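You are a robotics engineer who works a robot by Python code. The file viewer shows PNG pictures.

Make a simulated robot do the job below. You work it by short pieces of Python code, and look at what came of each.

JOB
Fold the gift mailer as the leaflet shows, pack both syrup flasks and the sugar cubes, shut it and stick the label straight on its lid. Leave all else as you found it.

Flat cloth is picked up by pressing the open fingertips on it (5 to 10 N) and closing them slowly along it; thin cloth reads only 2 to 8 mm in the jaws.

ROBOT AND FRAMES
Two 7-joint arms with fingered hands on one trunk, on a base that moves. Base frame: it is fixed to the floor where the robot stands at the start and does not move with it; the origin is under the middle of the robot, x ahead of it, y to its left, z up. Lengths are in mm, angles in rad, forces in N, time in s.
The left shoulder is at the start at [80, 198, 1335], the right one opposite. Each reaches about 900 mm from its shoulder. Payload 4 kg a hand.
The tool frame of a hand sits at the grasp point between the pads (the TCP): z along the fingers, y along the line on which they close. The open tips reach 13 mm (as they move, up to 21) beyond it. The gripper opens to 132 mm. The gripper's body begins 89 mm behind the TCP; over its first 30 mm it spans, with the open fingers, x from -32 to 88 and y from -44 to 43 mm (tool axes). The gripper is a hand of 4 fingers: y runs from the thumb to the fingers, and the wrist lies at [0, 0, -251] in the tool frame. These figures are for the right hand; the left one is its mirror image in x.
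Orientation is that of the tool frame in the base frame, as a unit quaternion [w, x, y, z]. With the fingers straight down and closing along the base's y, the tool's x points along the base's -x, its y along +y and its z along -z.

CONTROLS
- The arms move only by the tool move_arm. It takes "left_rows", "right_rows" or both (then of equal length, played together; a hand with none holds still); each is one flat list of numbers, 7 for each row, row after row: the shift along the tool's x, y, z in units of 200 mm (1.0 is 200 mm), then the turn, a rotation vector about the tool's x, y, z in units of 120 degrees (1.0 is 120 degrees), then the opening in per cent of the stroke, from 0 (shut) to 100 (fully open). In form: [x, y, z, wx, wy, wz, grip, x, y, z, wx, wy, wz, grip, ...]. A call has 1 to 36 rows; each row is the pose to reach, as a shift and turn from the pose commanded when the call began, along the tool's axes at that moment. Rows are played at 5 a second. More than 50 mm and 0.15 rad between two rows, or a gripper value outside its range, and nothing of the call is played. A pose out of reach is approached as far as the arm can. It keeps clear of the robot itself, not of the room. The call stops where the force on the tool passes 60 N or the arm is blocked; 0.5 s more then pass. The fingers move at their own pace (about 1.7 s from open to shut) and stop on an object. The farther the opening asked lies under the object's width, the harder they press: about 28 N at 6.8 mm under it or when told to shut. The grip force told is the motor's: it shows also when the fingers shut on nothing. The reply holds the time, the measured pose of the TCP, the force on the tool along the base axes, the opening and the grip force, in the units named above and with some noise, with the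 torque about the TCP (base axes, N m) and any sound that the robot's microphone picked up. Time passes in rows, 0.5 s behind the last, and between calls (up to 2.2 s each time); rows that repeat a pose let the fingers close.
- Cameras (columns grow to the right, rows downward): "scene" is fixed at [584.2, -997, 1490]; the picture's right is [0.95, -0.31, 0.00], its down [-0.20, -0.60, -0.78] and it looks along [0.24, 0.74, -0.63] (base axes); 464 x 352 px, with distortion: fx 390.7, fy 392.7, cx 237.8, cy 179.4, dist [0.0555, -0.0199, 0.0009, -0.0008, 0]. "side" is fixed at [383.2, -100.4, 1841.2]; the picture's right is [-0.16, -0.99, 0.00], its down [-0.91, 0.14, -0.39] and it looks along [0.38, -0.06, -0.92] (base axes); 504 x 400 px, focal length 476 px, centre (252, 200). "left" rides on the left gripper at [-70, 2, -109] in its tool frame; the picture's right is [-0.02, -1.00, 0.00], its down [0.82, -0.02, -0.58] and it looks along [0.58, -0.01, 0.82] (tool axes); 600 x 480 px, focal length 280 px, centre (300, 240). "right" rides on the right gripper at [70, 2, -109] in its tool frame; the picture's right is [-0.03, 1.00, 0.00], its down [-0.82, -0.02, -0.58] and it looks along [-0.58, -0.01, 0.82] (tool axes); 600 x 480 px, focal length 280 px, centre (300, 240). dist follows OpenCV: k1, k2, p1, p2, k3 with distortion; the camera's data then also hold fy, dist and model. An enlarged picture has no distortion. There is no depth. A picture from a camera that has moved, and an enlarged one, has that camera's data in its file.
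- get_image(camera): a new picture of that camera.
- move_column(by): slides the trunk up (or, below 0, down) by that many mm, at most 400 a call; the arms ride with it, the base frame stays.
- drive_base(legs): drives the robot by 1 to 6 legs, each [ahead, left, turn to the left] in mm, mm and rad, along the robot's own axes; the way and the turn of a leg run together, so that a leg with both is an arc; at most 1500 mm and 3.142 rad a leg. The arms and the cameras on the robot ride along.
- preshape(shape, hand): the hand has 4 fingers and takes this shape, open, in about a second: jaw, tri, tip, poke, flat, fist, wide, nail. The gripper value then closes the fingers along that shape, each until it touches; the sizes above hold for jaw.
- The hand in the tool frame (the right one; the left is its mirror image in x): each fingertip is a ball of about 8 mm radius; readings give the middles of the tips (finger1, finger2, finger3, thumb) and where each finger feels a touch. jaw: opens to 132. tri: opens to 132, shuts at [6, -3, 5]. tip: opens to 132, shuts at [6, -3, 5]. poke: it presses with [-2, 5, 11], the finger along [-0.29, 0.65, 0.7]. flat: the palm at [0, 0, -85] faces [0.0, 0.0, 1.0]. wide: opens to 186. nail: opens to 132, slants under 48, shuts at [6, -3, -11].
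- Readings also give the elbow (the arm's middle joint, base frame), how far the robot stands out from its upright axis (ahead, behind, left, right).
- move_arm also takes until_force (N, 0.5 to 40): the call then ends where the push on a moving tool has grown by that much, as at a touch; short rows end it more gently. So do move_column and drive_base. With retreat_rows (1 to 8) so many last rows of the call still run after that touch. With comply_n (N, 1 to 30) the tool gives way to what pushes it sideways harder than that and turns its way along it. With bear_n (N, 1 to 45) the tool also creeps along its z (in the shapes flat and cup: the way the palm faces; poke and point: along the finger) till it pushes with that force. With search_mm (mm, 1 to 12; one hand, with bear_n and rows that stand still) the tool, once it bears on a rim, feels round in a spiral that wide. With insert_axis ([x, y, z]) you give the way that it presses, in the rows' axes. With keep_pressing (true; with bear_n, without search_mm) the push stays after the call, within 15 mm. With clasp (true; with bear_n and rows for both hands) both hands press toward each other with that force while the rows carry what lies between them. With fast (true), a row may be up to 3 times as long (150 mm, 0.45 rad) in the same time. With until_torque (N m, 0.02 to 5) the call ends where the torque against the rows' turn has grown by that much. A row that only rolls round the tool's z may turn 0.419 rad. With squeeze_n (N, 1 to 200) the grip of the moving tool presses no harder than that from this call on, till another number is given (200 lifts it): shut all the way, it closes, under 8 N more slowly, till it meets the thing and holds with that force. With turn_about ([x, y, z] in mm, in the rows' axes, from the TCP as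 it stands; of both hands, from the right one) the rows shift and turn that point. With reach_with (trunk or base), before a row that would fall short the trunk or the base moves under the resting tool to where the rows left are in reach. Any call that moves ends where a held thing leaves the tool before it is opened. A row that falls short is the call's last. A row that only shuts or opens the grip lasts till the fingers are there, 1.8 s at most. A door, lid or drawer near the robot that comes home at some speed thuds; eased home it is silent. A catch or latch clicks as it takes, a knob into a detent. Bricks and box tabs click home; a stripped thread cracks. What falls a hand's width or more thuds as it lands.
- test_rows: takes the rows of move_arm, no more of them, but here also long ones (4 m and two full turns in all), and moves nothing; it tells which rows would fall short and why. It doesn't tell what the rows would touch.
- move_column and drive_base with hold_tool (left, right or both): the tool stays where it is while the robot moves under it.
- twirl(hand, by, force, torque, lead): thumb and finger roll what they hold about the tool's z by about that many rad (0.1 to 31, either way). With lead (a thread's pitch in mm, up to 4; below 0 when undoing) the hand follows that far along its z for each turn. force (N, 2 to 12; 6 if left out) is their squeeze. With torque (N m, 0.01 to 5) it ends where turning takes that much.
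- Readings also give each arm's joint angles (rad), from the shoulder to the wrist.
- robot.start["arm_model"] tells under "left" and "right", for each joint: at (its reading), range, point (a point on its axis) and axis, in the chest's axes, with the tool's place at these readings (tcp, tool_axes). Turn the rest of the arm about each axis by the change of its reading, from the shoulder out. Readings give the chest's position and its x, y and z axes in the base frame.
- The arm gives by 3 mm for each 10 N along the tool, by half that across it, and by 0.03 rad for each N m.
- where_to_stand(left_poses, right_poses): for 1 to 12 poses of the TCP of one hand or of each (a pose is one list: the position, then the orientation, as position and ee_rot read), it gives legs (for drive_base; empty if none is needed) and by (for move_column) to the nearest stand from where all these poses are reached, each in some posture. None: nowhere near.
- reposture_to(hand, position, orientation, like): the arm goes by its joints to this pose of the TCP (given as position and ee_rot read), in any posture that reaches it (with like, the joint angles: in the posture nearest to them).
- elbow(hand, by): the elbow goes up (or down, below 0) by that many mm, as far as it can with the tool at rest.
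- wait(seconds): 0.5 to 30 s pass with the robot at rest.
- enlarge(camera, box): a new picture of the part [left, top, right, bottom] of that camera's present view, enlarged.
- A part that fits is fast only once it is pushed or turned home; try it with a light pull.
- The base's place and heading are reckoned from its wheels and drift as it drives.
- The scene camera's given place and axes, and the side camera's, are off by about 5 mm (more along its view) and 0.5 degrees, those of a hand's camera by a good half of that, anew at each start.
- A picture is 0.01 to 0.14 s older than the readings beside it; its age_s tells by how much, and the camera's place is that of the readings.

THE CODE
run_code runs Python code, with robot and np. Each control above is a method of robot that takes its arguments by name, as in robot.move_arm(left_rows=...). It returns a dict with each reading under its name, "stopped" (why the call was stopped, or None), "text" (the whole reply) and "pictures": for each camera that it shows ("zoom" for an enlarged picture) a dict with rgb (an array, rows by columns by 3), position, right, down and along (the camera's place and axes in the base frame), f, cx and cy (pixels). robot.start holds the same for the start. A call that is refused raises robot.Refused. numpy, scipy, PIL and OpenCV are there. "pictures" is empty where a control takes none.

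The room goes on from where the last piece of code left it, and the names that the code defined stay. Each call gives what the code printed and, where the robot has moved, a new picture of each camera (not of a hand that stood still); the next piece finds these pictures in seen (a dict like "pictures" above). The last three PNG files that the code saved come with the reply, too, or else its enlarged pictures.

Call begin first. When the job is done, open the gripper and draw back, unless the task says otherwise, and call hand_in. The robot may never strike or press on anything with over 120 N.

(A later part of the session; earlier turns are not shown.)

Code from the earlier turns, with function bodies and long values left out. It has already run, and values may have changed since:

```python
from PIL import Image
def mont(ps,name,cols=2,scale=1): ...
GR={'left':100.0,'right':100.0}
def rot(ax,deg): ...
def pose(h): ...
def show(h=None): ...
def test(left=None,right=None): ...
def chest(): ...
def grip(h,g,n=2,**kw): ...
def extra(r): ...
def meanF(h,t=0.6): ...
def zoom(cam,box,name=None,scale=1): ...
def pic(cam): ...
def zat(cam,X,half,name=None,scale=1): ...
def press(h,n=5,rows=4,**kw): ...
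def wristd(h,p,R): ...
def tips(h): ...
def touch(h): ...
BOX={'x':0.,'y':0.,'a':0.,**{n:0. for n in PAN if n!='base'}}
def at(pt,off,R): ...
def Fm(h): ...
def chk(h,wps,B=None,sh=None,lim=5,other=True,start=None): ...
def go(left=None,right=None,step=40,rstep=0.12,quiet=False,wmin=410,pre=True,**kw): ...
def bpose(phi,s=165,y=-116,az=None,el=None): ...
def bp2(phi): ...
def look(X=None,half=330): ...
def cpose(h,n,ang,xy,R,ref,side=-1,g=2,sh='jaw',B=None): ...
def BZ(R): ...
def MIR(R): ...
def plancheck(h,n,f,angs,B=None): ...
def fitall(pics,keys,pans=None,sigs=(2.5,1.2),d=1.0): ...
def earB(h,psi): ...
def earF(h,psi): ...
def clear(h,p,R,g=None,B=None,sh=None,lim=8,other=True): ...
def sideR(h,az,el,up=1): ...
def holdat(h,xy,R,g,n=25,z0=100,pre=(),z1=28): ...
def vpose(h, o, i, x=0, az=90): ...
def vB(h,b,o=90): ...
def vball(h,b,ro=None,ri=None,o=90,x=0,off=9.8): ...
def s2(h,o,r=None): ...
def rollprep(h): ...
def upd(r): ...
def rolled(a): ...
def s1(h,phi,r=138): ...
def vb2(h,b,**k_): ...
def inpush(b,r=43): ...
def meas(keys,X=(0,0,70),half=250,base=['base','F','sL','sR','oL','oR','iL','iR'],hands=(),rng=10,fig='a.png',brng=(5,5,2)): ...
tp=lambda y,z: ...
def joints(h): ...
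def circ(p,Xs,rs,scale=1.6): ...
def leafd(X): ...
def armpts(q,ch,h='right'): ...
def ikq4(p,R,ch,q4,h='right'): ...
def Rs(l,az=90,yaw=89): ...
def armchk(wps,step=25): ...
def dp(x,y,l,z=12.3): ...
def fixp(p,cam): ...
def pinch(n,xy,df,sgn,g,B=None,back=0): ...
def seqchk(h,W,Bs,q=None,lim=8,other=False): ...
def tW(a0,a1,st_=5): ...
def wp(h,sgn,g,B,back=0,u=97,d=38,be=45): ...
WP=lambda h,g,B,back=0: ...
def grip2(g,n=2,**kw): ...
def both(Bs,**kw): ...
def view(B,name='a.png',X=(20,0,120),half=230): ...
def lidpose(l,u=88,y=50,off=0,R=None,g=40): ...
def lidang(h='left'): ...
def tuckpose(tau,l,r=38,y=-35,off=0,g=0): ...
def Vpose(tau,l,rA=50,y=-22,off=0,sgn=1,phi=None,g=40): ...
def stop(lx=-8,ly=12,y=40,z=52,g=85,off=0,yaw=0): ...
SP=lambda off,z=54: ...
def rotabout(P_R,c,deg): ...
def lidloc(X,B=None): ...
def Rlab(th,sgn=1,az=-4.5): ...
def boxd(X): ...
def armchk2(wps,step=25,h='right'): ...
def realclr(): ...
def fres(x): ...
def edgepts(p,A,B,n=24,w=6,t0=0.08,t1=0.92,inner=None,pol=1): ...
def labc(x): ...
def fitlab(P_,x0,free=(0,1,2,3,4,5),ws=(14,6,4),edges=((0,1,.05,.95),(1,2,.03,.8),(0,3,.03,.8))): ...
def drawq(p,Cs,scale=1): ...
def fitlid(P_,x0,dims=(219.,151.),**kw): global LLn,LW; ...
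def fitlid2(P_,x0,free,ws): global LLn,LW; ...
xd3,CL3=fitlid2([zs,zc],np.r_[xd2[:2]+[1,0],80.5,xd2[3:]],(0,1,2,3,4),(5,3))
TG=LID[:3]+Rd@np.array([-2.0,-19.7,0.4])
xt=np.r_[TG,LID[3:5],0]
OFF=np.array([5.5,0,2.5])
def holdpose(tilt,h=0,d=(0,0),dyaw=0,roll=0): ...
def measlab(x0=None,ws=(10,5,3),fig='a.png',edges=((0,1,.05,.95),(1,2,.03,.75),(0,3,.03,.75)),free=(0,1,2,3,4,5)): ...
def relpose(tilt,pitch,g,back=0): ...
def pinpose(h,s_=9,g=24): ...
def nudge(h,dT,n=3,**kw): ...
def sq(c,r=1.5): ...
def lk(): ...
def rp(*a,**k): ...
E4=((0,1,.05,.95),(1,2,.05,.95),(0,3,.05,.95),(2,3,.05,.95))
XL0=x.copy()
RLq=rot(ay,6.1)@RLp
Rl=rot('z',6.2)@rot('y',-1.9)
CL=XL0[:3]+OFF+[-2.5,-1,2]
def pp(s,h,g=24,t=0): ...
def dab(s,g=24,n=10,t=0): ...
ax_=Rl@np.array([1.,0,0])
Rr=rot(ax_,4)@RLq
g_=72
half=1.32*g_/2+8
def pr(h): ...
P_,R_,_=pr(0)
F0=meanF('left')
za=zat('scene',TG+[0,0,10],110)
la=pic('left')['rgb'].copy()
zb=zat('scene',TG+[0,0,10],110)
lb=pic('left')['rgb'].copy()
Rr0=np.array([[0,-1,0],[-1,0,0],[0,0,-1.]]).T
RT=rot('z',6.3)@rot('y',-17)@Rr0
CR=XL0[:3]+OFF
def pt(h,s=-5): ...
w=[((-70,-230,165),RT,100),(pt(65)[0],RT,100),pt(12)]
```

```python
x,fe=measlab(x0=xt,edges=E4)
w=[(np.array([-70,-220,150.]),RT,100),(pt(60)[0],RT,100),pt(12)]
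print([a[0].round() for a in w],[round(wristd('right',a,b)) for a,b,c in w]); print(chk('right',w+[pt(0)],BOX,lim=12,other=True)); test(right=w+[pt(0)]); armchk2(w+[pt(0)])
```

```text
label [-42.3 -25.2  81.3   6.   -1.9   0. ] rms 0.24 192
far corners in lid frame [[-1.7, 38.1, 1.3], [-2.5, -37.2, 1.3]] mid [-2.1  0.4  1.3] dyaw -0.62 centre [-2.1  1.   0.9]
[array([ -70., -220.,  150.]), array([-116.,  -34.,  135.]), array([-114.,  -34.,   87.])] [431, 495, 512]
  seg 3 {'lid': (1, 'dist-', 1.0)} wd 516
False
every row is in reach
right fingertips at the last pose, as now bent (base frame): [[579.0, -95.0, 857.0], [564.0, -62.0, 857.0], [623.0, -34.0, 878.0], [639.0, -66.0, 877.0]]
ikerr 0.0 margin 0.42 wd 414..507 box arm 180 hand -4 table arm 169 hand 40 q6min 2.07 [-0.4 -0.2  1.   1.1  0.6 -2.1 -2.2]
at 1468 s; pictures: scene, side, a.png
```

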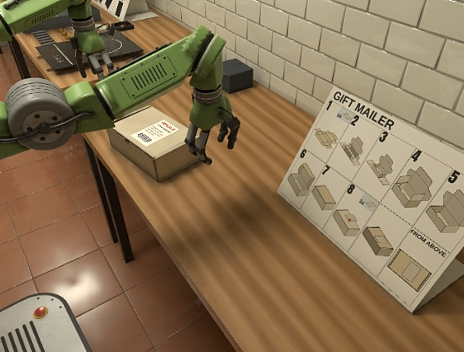

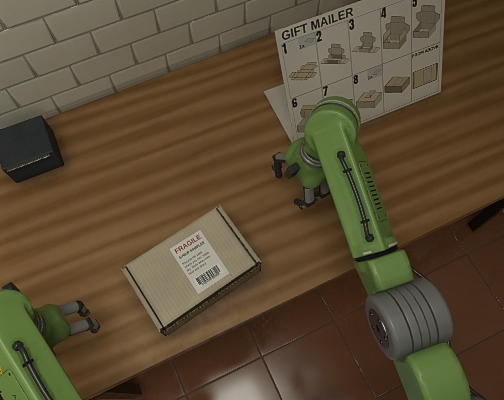

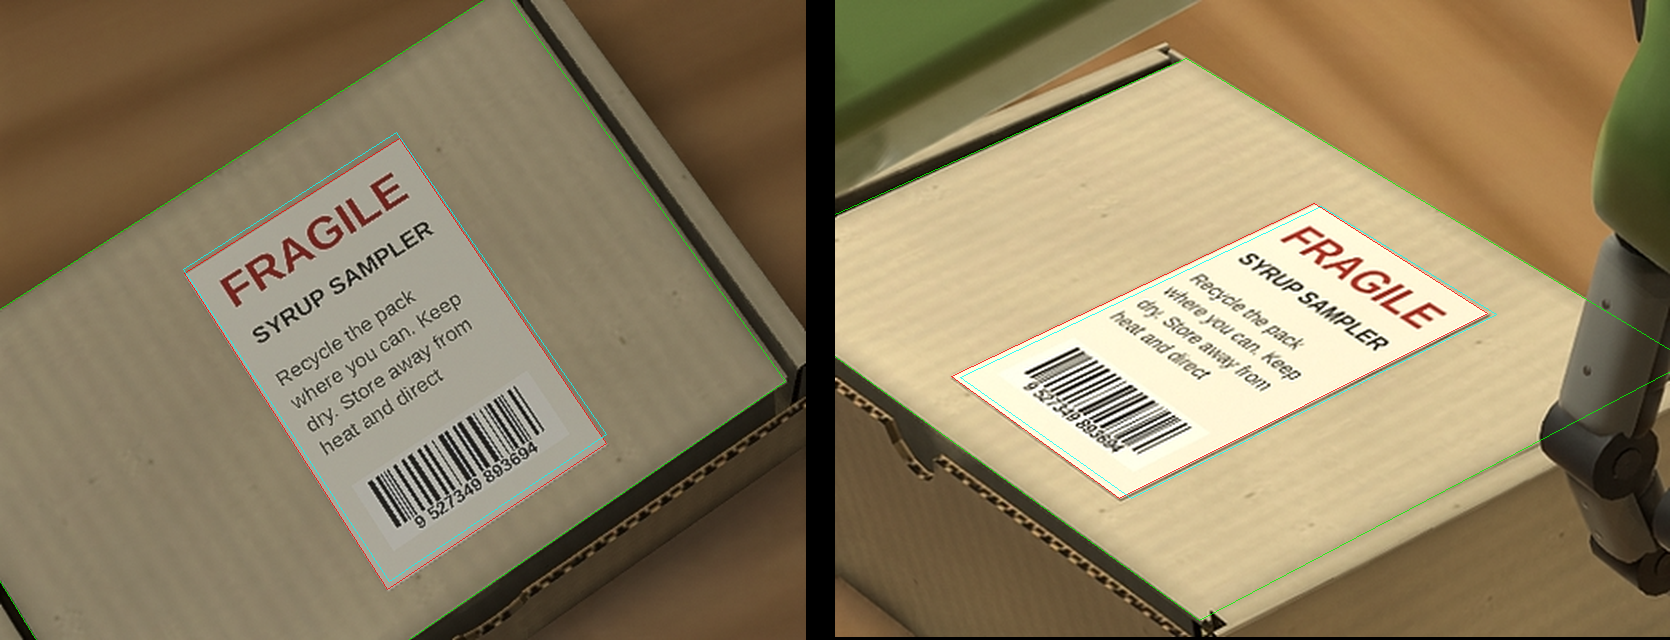

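```python
go(right=w,step=18)
r=go(right=pt(-8),step=1.5,until_force=1.5,quiet=True)
r=press('right',2.5,8); print(touch('right')); print(meanF('right'))
print([((q-CR)@Rl).round(0).tolist() for q in tips('right')])
za=zat('scene',TG+[0,0,10],110); la=pic('right')['rgb'].copy()
for k in range(4):
    p,R=pose('right'); d=R.T@(Rl@np.array([1.25,-0.2,0]))/200
    r=upd(robot.move_arm(right_rows=(list(d)+[0,0,0,GR['right']])*5,bear_n=2.5,keep_pressing=True)); extra(r); show('right'); print('   ',Fm('right'),touch('right'))
print([((q-CR)@Rl).round(1).tolist() for q in tips('right')])
zb=zat('scene',TG+[0,0,10],110); lb=pic('right')['rgb'].copy()
mont([drawq(za,[labc(XL0),CL3],1.8),drawq(zb,[labc(XL0),CL3],1.8)],'a.png',2); mont([la,lb],'b.png',2)
```

```text
R [-111.4  -33.6   83.8] z [0.29, 0.03, -0.96] y [-0.95, -0.1, -0.29] F [0.3 0.6 0.1] w 130.7 gf 0.2 q [-0.41, -0.35, 1.4, 0.8, 0.53, -1.91, -2.25]
  STOPPED: stopped in row 12 (right hand): the force on the tool changed by as much as was asked; the commanded pose now lies on the row's line, as far along as the tool got
R [-113.8  -35.4   72.8] z [0.29, 0.04, -0.96] y [-0.95, -0.11, -0.29] F [ 0.8 -0.5  3. ] w 130.9 gf 0.0 q [-0.41, -0.37, 1.39, 0.82, 0.52, -1.87, -2.27]
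[None, None, [-17.6, -72.0, 11.7], [17.9, -72.1, 11.4]]
[-0.1  0.1  1.7]
[[-148.0, -20.0, -32.0], [-148.0, 15.0, -33.0], [-6.0, 16.0, 6.0], [-5.0, -20.0, 7.0]]
R [-113.4  -35.3   72.3] z [0.3, 0.03, -0.95] y [-0.95, -0.11, -0.3] F [-1.2  1.1  2.9] w 131.5 gf 0.0 q [-0.41, -0.37, 1.38, 0.82, 0.51, -1.87, -2.28]
    [-0.8  0.6  2.3] [None, None, [-18.6, -72.7, 11.6], [19.1, -71.5, 12.4]]
R [-112.9  -35.    73.7] z [0.3, 0.03, -0.95] y [-0.95, -0.11, -0.3] F [-0.8  0.2  1.7] w 130.1 gf 0.1 q [-0.4, -0.36, 1.38, 0.82, 0.51, -1.87, -2.28]
    [-1.2 -0.1  2.5] [None, None, [-18.1, -71.5, 12.7], [17.8, -71.8, 11.5]]
R [-111.   -33.5   72.5] z [0.3, 0.03, -0.95] y [-0.95, -0.11, -0.3] F [ 0.  -0.8  1.4] w 130.8 gf 0.1 q [-0.4, -0.36, 1.38, 0.81, 0.51, -1.87, -2.28]
    [-0.8  0.1  2.4] [None, None, [-17.5, -72.5, 12.3], [18.7, -71.7, 12.0]]
R [-108.4  -35.8   73.2] z [0.3, 0.03, -0.95] y [-0.95, -0.11, -0.3] F [-0.6  0.4  2.1] w 131.1 gf 0.1 q [-0.4, -0.35, 1.37, 0.81, 0.51, -1.87, -2.28]
    [-1.2  0.2  1.9] [None, None, [-17.8, -71.9, 12.4], [17.3, -72.5, 11.4]]
[[-142.5, -20.9, -31.8], [-142.8, 14.5, -33.2], [-0.6, 15.2, 6.2], [-0.2, -20.4, 7.2]]
at 1483 s; pictures: scene, right, side, a.png, b.png
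```

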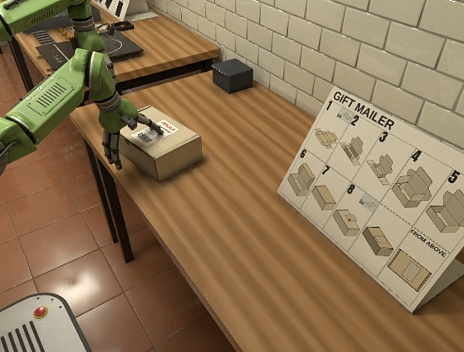

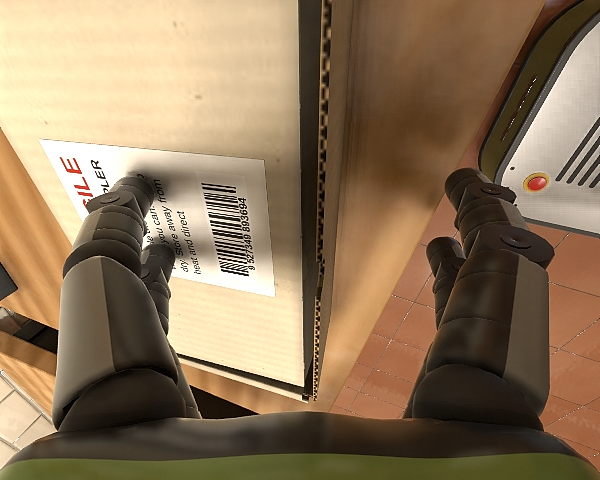

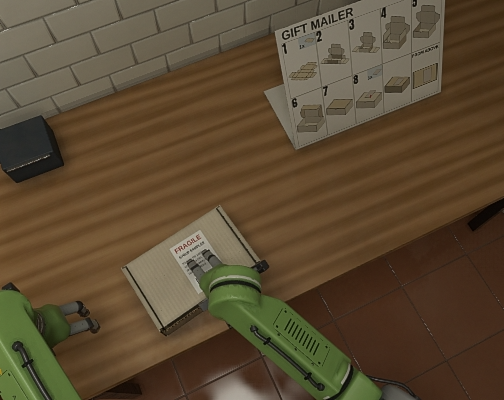

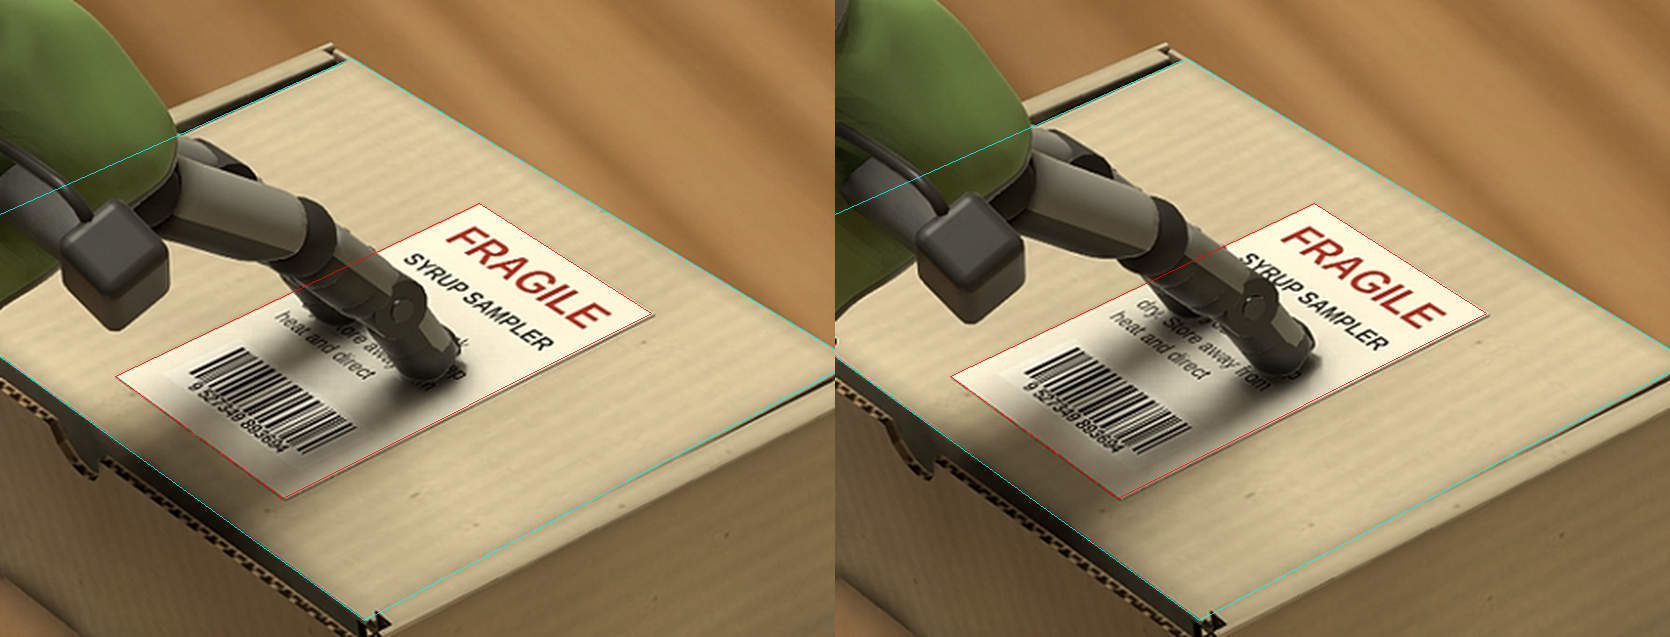

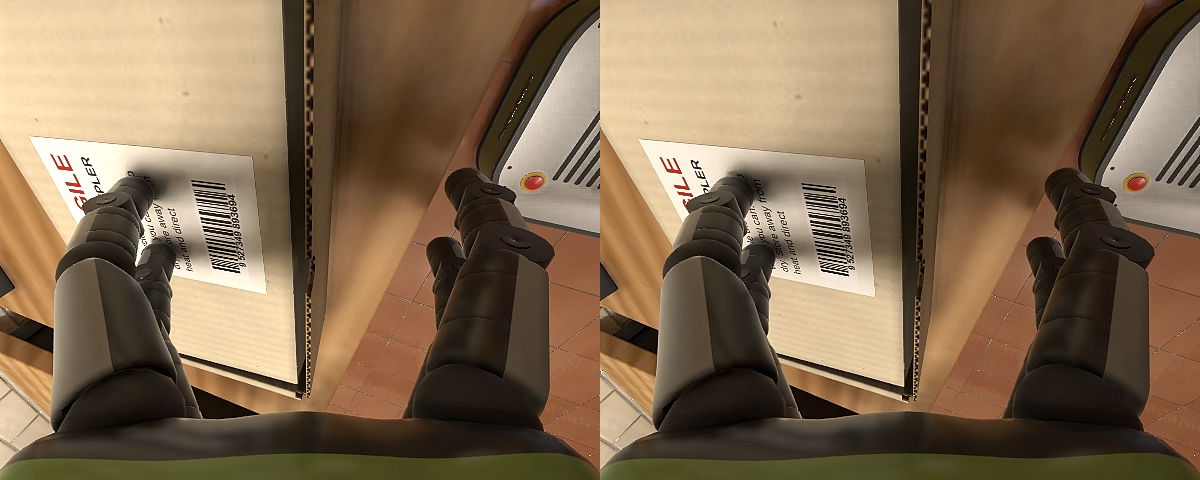

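```python
nudge('right',[0,0,25],n=5)
w=[(pt(65)[0],RT,100),(np.array([-90,-120,160.]),RT,100),(np.array([-60,-250,160.]),RT,100)]
print([round(wristd('right',a,b)) for a,b,c in w]); print(chk('right',w,BOX,lim=12,other=True))
go(right=w,step=20)
grip('left',100,5); show(); print(chest()[0])
x,fe=measlab(x0=xt,edges=E4,fig=None)
zs=zat('side',[-42,-7,60],190); zc=zat('scene',[-42,-7,50],190)
mont([np.array(Image.fromarray(np.asarray(z['rgb']).astype(np.uint8)).resize((int(z['rgb'].shape[1]*1.7),int(z['rgb'].shape[0]*1.7)),Image.LANCZOS)) for z in (zs,zc)],'a.png',2)
```

```text
R [-109.7  -35.3   96.7] z [0.29, 0.03, -0.96] y [-0.95, -0.11, -0.29] F [ 0.2 -0.1  1.1] w 129.9 gf 0.1 q [-0.4, -0.35, 1.43, 0.8, 0.55, -1.94, -2.25]
[494, 455, 442]
True
R [ -59.4 -249.8  161.2] z [0.29, 0.03, -0.96] y [-0.95, -0.1, -0.29] F [-0.9 -0.4  0.5] w 129.9 gf 0.0 q [0.13, -0.18, 1.46, 0.73, 0.81, -2.13, -2.63]
L [-70.3 259.1 149.9] z [0.03, 0.01, -1.0] y [-0.11, 0.99, 0.0] F [ 0.3  0.2 -0.2] w 132.0 gf 0.0 q [0.14, 0.1, 1.61, 0.07, 0.76, -2.17, 2.32]
R [ -59.7 -249.7  161.6] z [0.29, 0.03, -0.96] y [-0.95, -0.1, -0.29] F [ 0.4 -0.  -0.5] w 129.9 gf 0.0 q [0.13, -0.18, 1.46, 0.73, 0.81, -2.13, -2.63]
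[-639.5   -0.   484.2]
label [-42.3 -25.2  81.4   6.   -1.8  -0.1] rms 0.27 151
far corners in lid frame [[-1.7, 38.1, 1.3], [-2.5, -37.2, 1.5]] mid [-2.1  0.5  1.4] dyaw -0.58 centre [-2.1  1.1  1. ]
at 1490 s; pictures: scene, right, left, side, a.png
```

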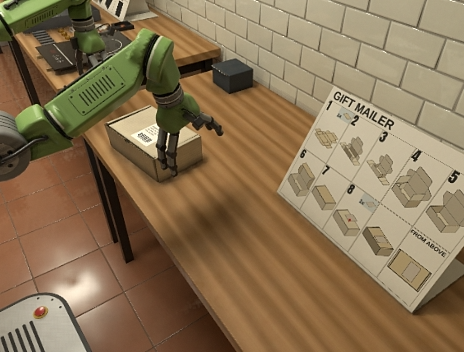

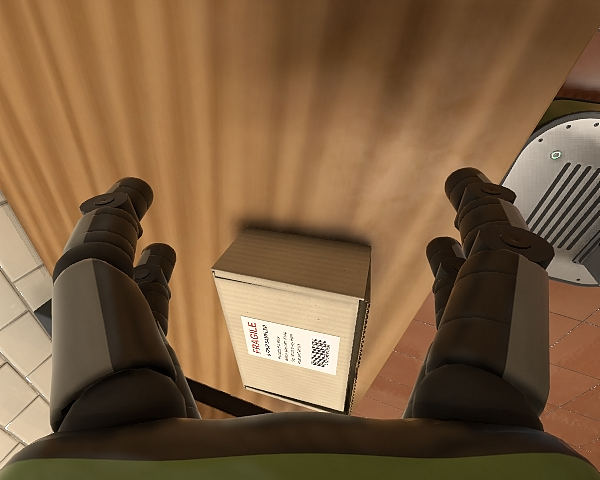

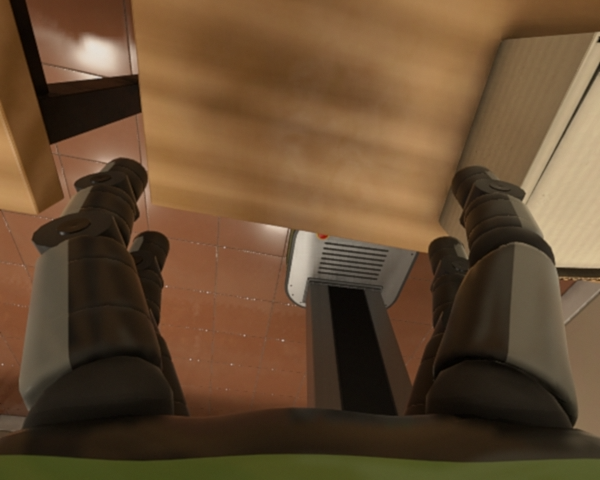

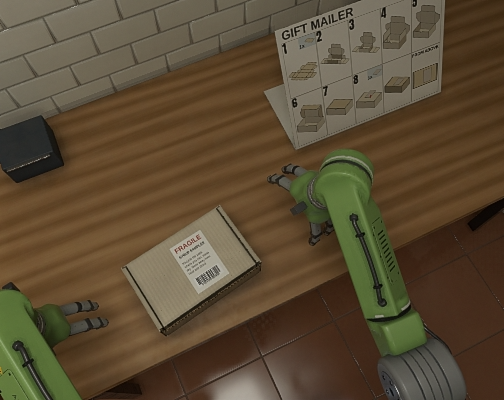

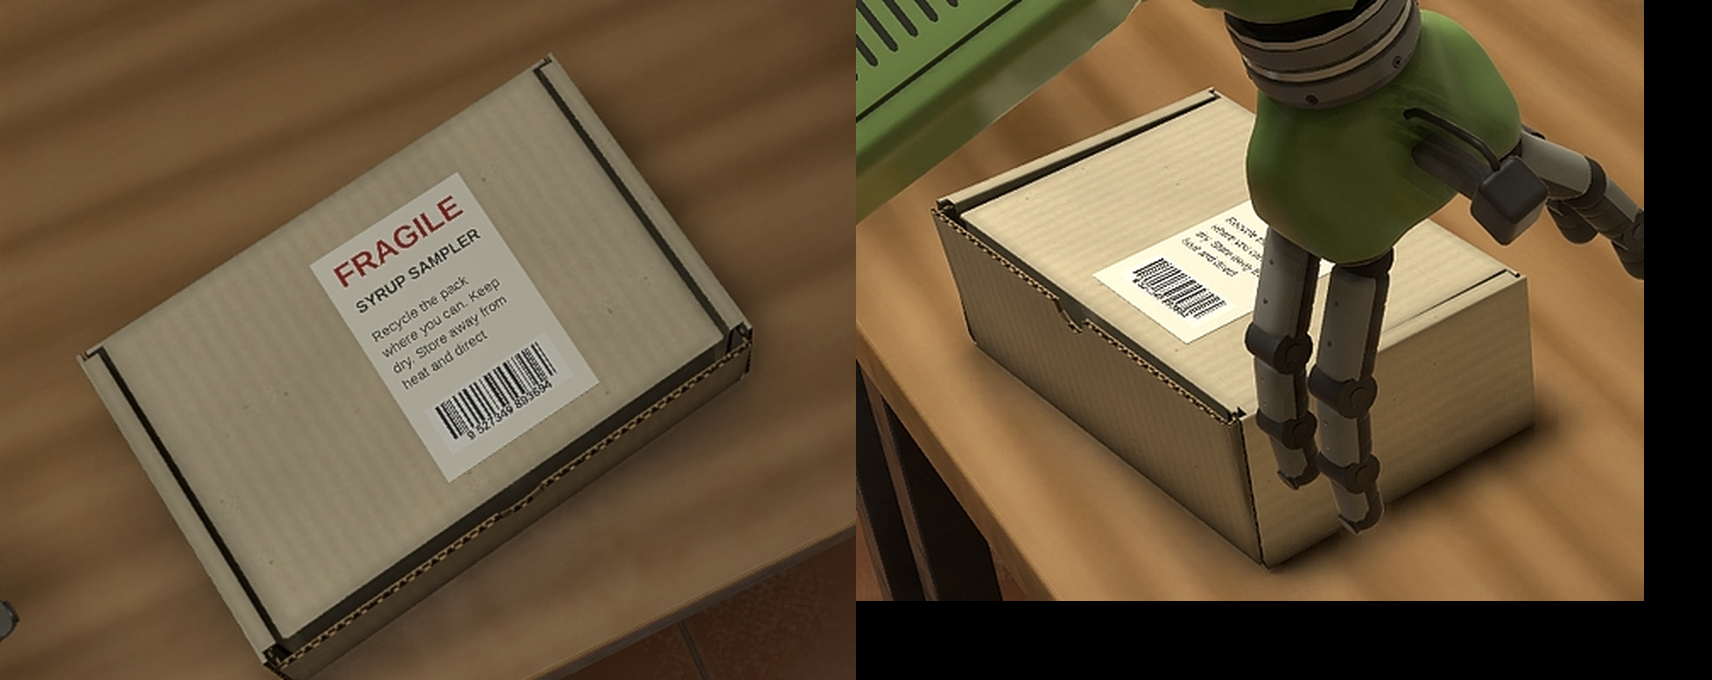

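```python
r=upd(robot.move_column(by=125)); extra(r)
r=upd(robot.wait(seconds=8)); extra(r); show()
x,fe=measlab(x0=xt,edges=E4,fig=None)
s0=robot.start['pictures']
mont([s0['side']['rgb'],pic('side')['rgb'],s0['scene']['rgb'],pic('scene')['rgb']],'b.png',2,1.5)
zs=zat('side',[-42,-7,60],200); zc=zat('scene',[-42,-7,50],190)
zf=zoom('scene',[370,225,450,305])
mont([zs['rgb'],zc['rgb'],zf['rgb']],'a.png',3,1.2)
```

```text
L [-69.8 259.7 274. ] z [0.03, 0.01, -1.0] y [-0.11, 0.99, 0.0] F [-0.3 -0.4  0.3] w 132.0 gf 0.0 q [0.14, 0.11, 1.64, 0.02, 0.75, -2.17, 2.31]
R [ -60.3 -250.   287.4] z [0.29, 0.03, -0.96] y [-0.95, -0.1, -0.29] F [-0.5 -0.5 -0.5] w 129.9 gf 0.1 q [0.12, -0.15, 1.4, 0.8, 0.85, -2.2, -2.58]
label [-42.3 -25.2  81.3   6.   -1.8  -0. ] rms 0.26 186
far corners in lid frame [[-1.7, 38.1, 1.2], [-2.4, -37.2, 1.2]] mid [-2.1  0.5  1.2] dyaw -0.57 centre [-2.1  1.   0.9]
at 1502 s; pictures: scene, right, left, side, b.png, a.png
```

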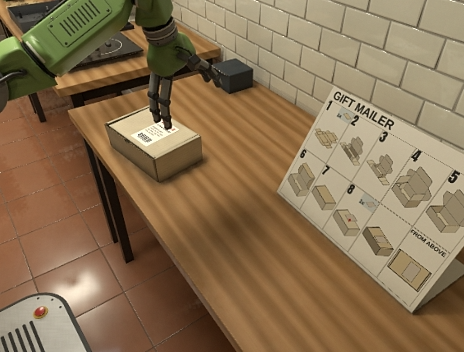

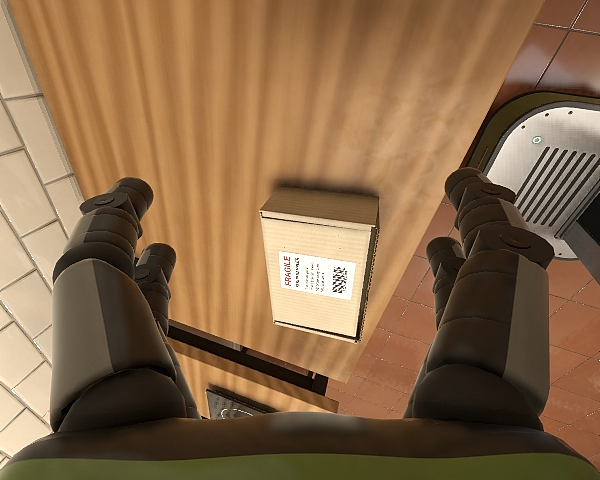

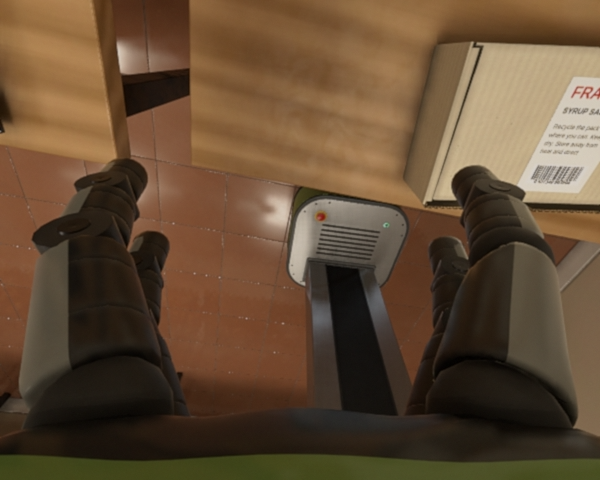

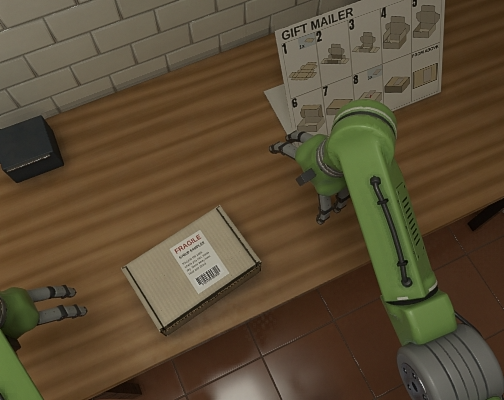

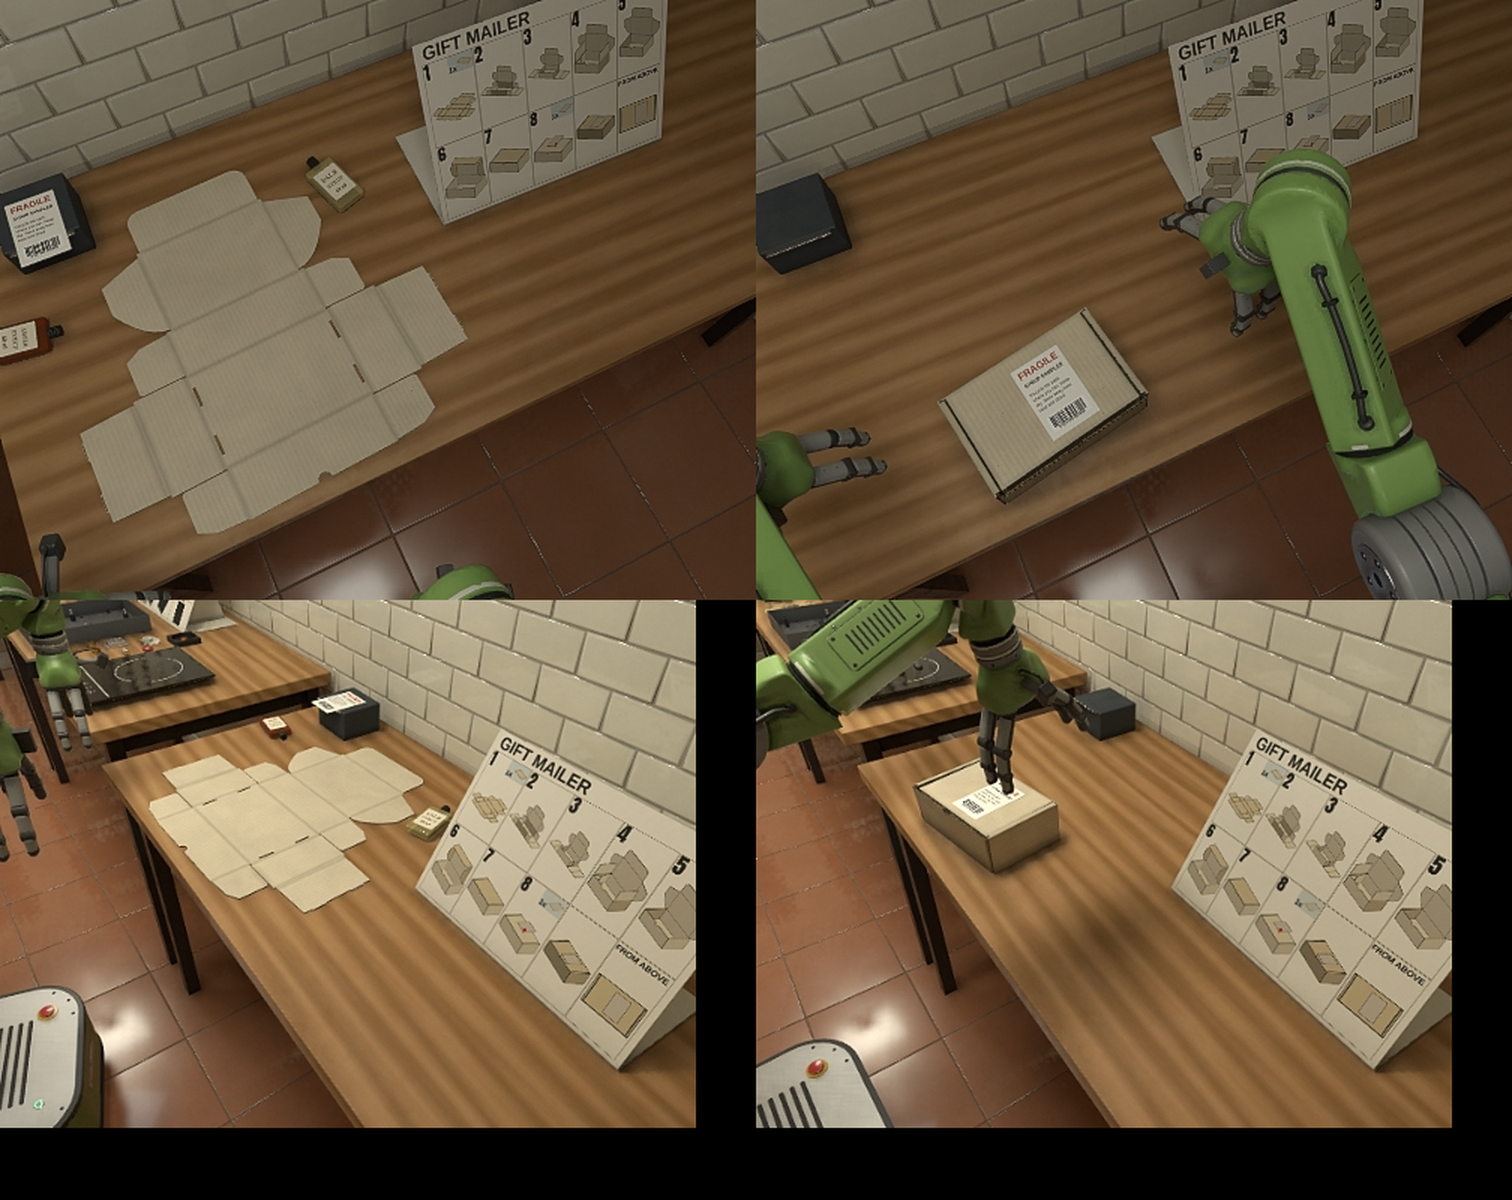

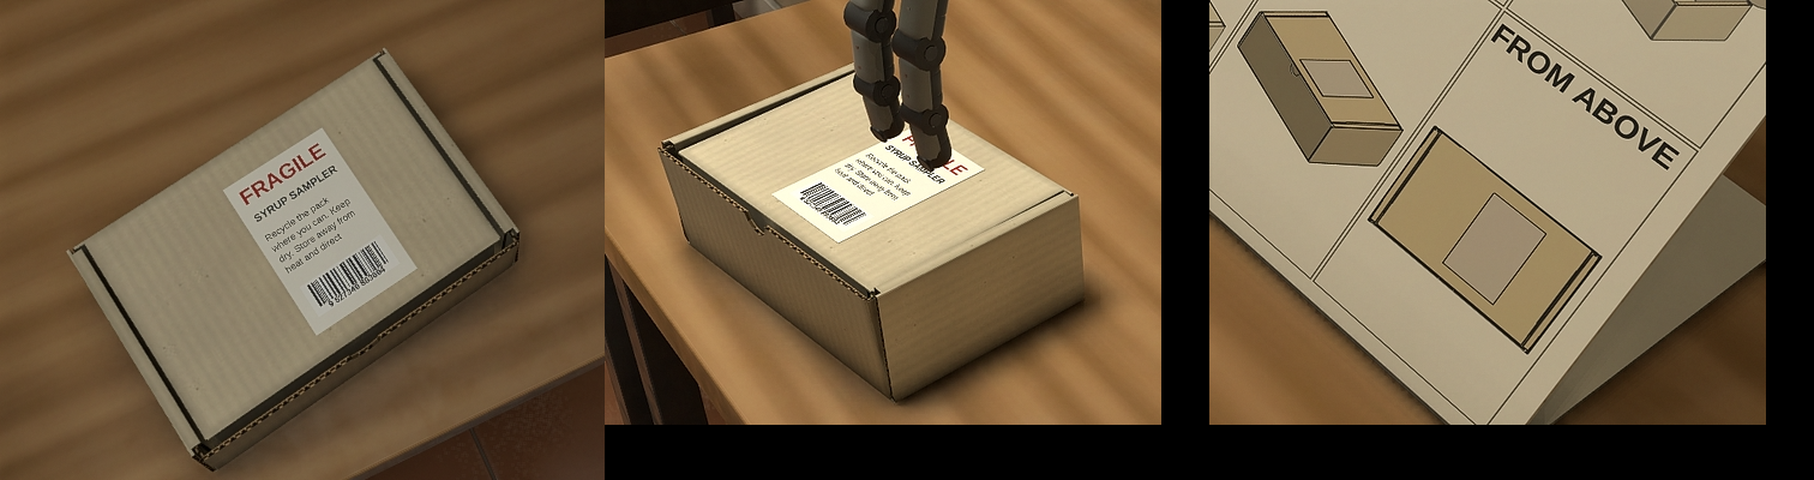

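Request:
hand_in()

```text
Handed in.
```

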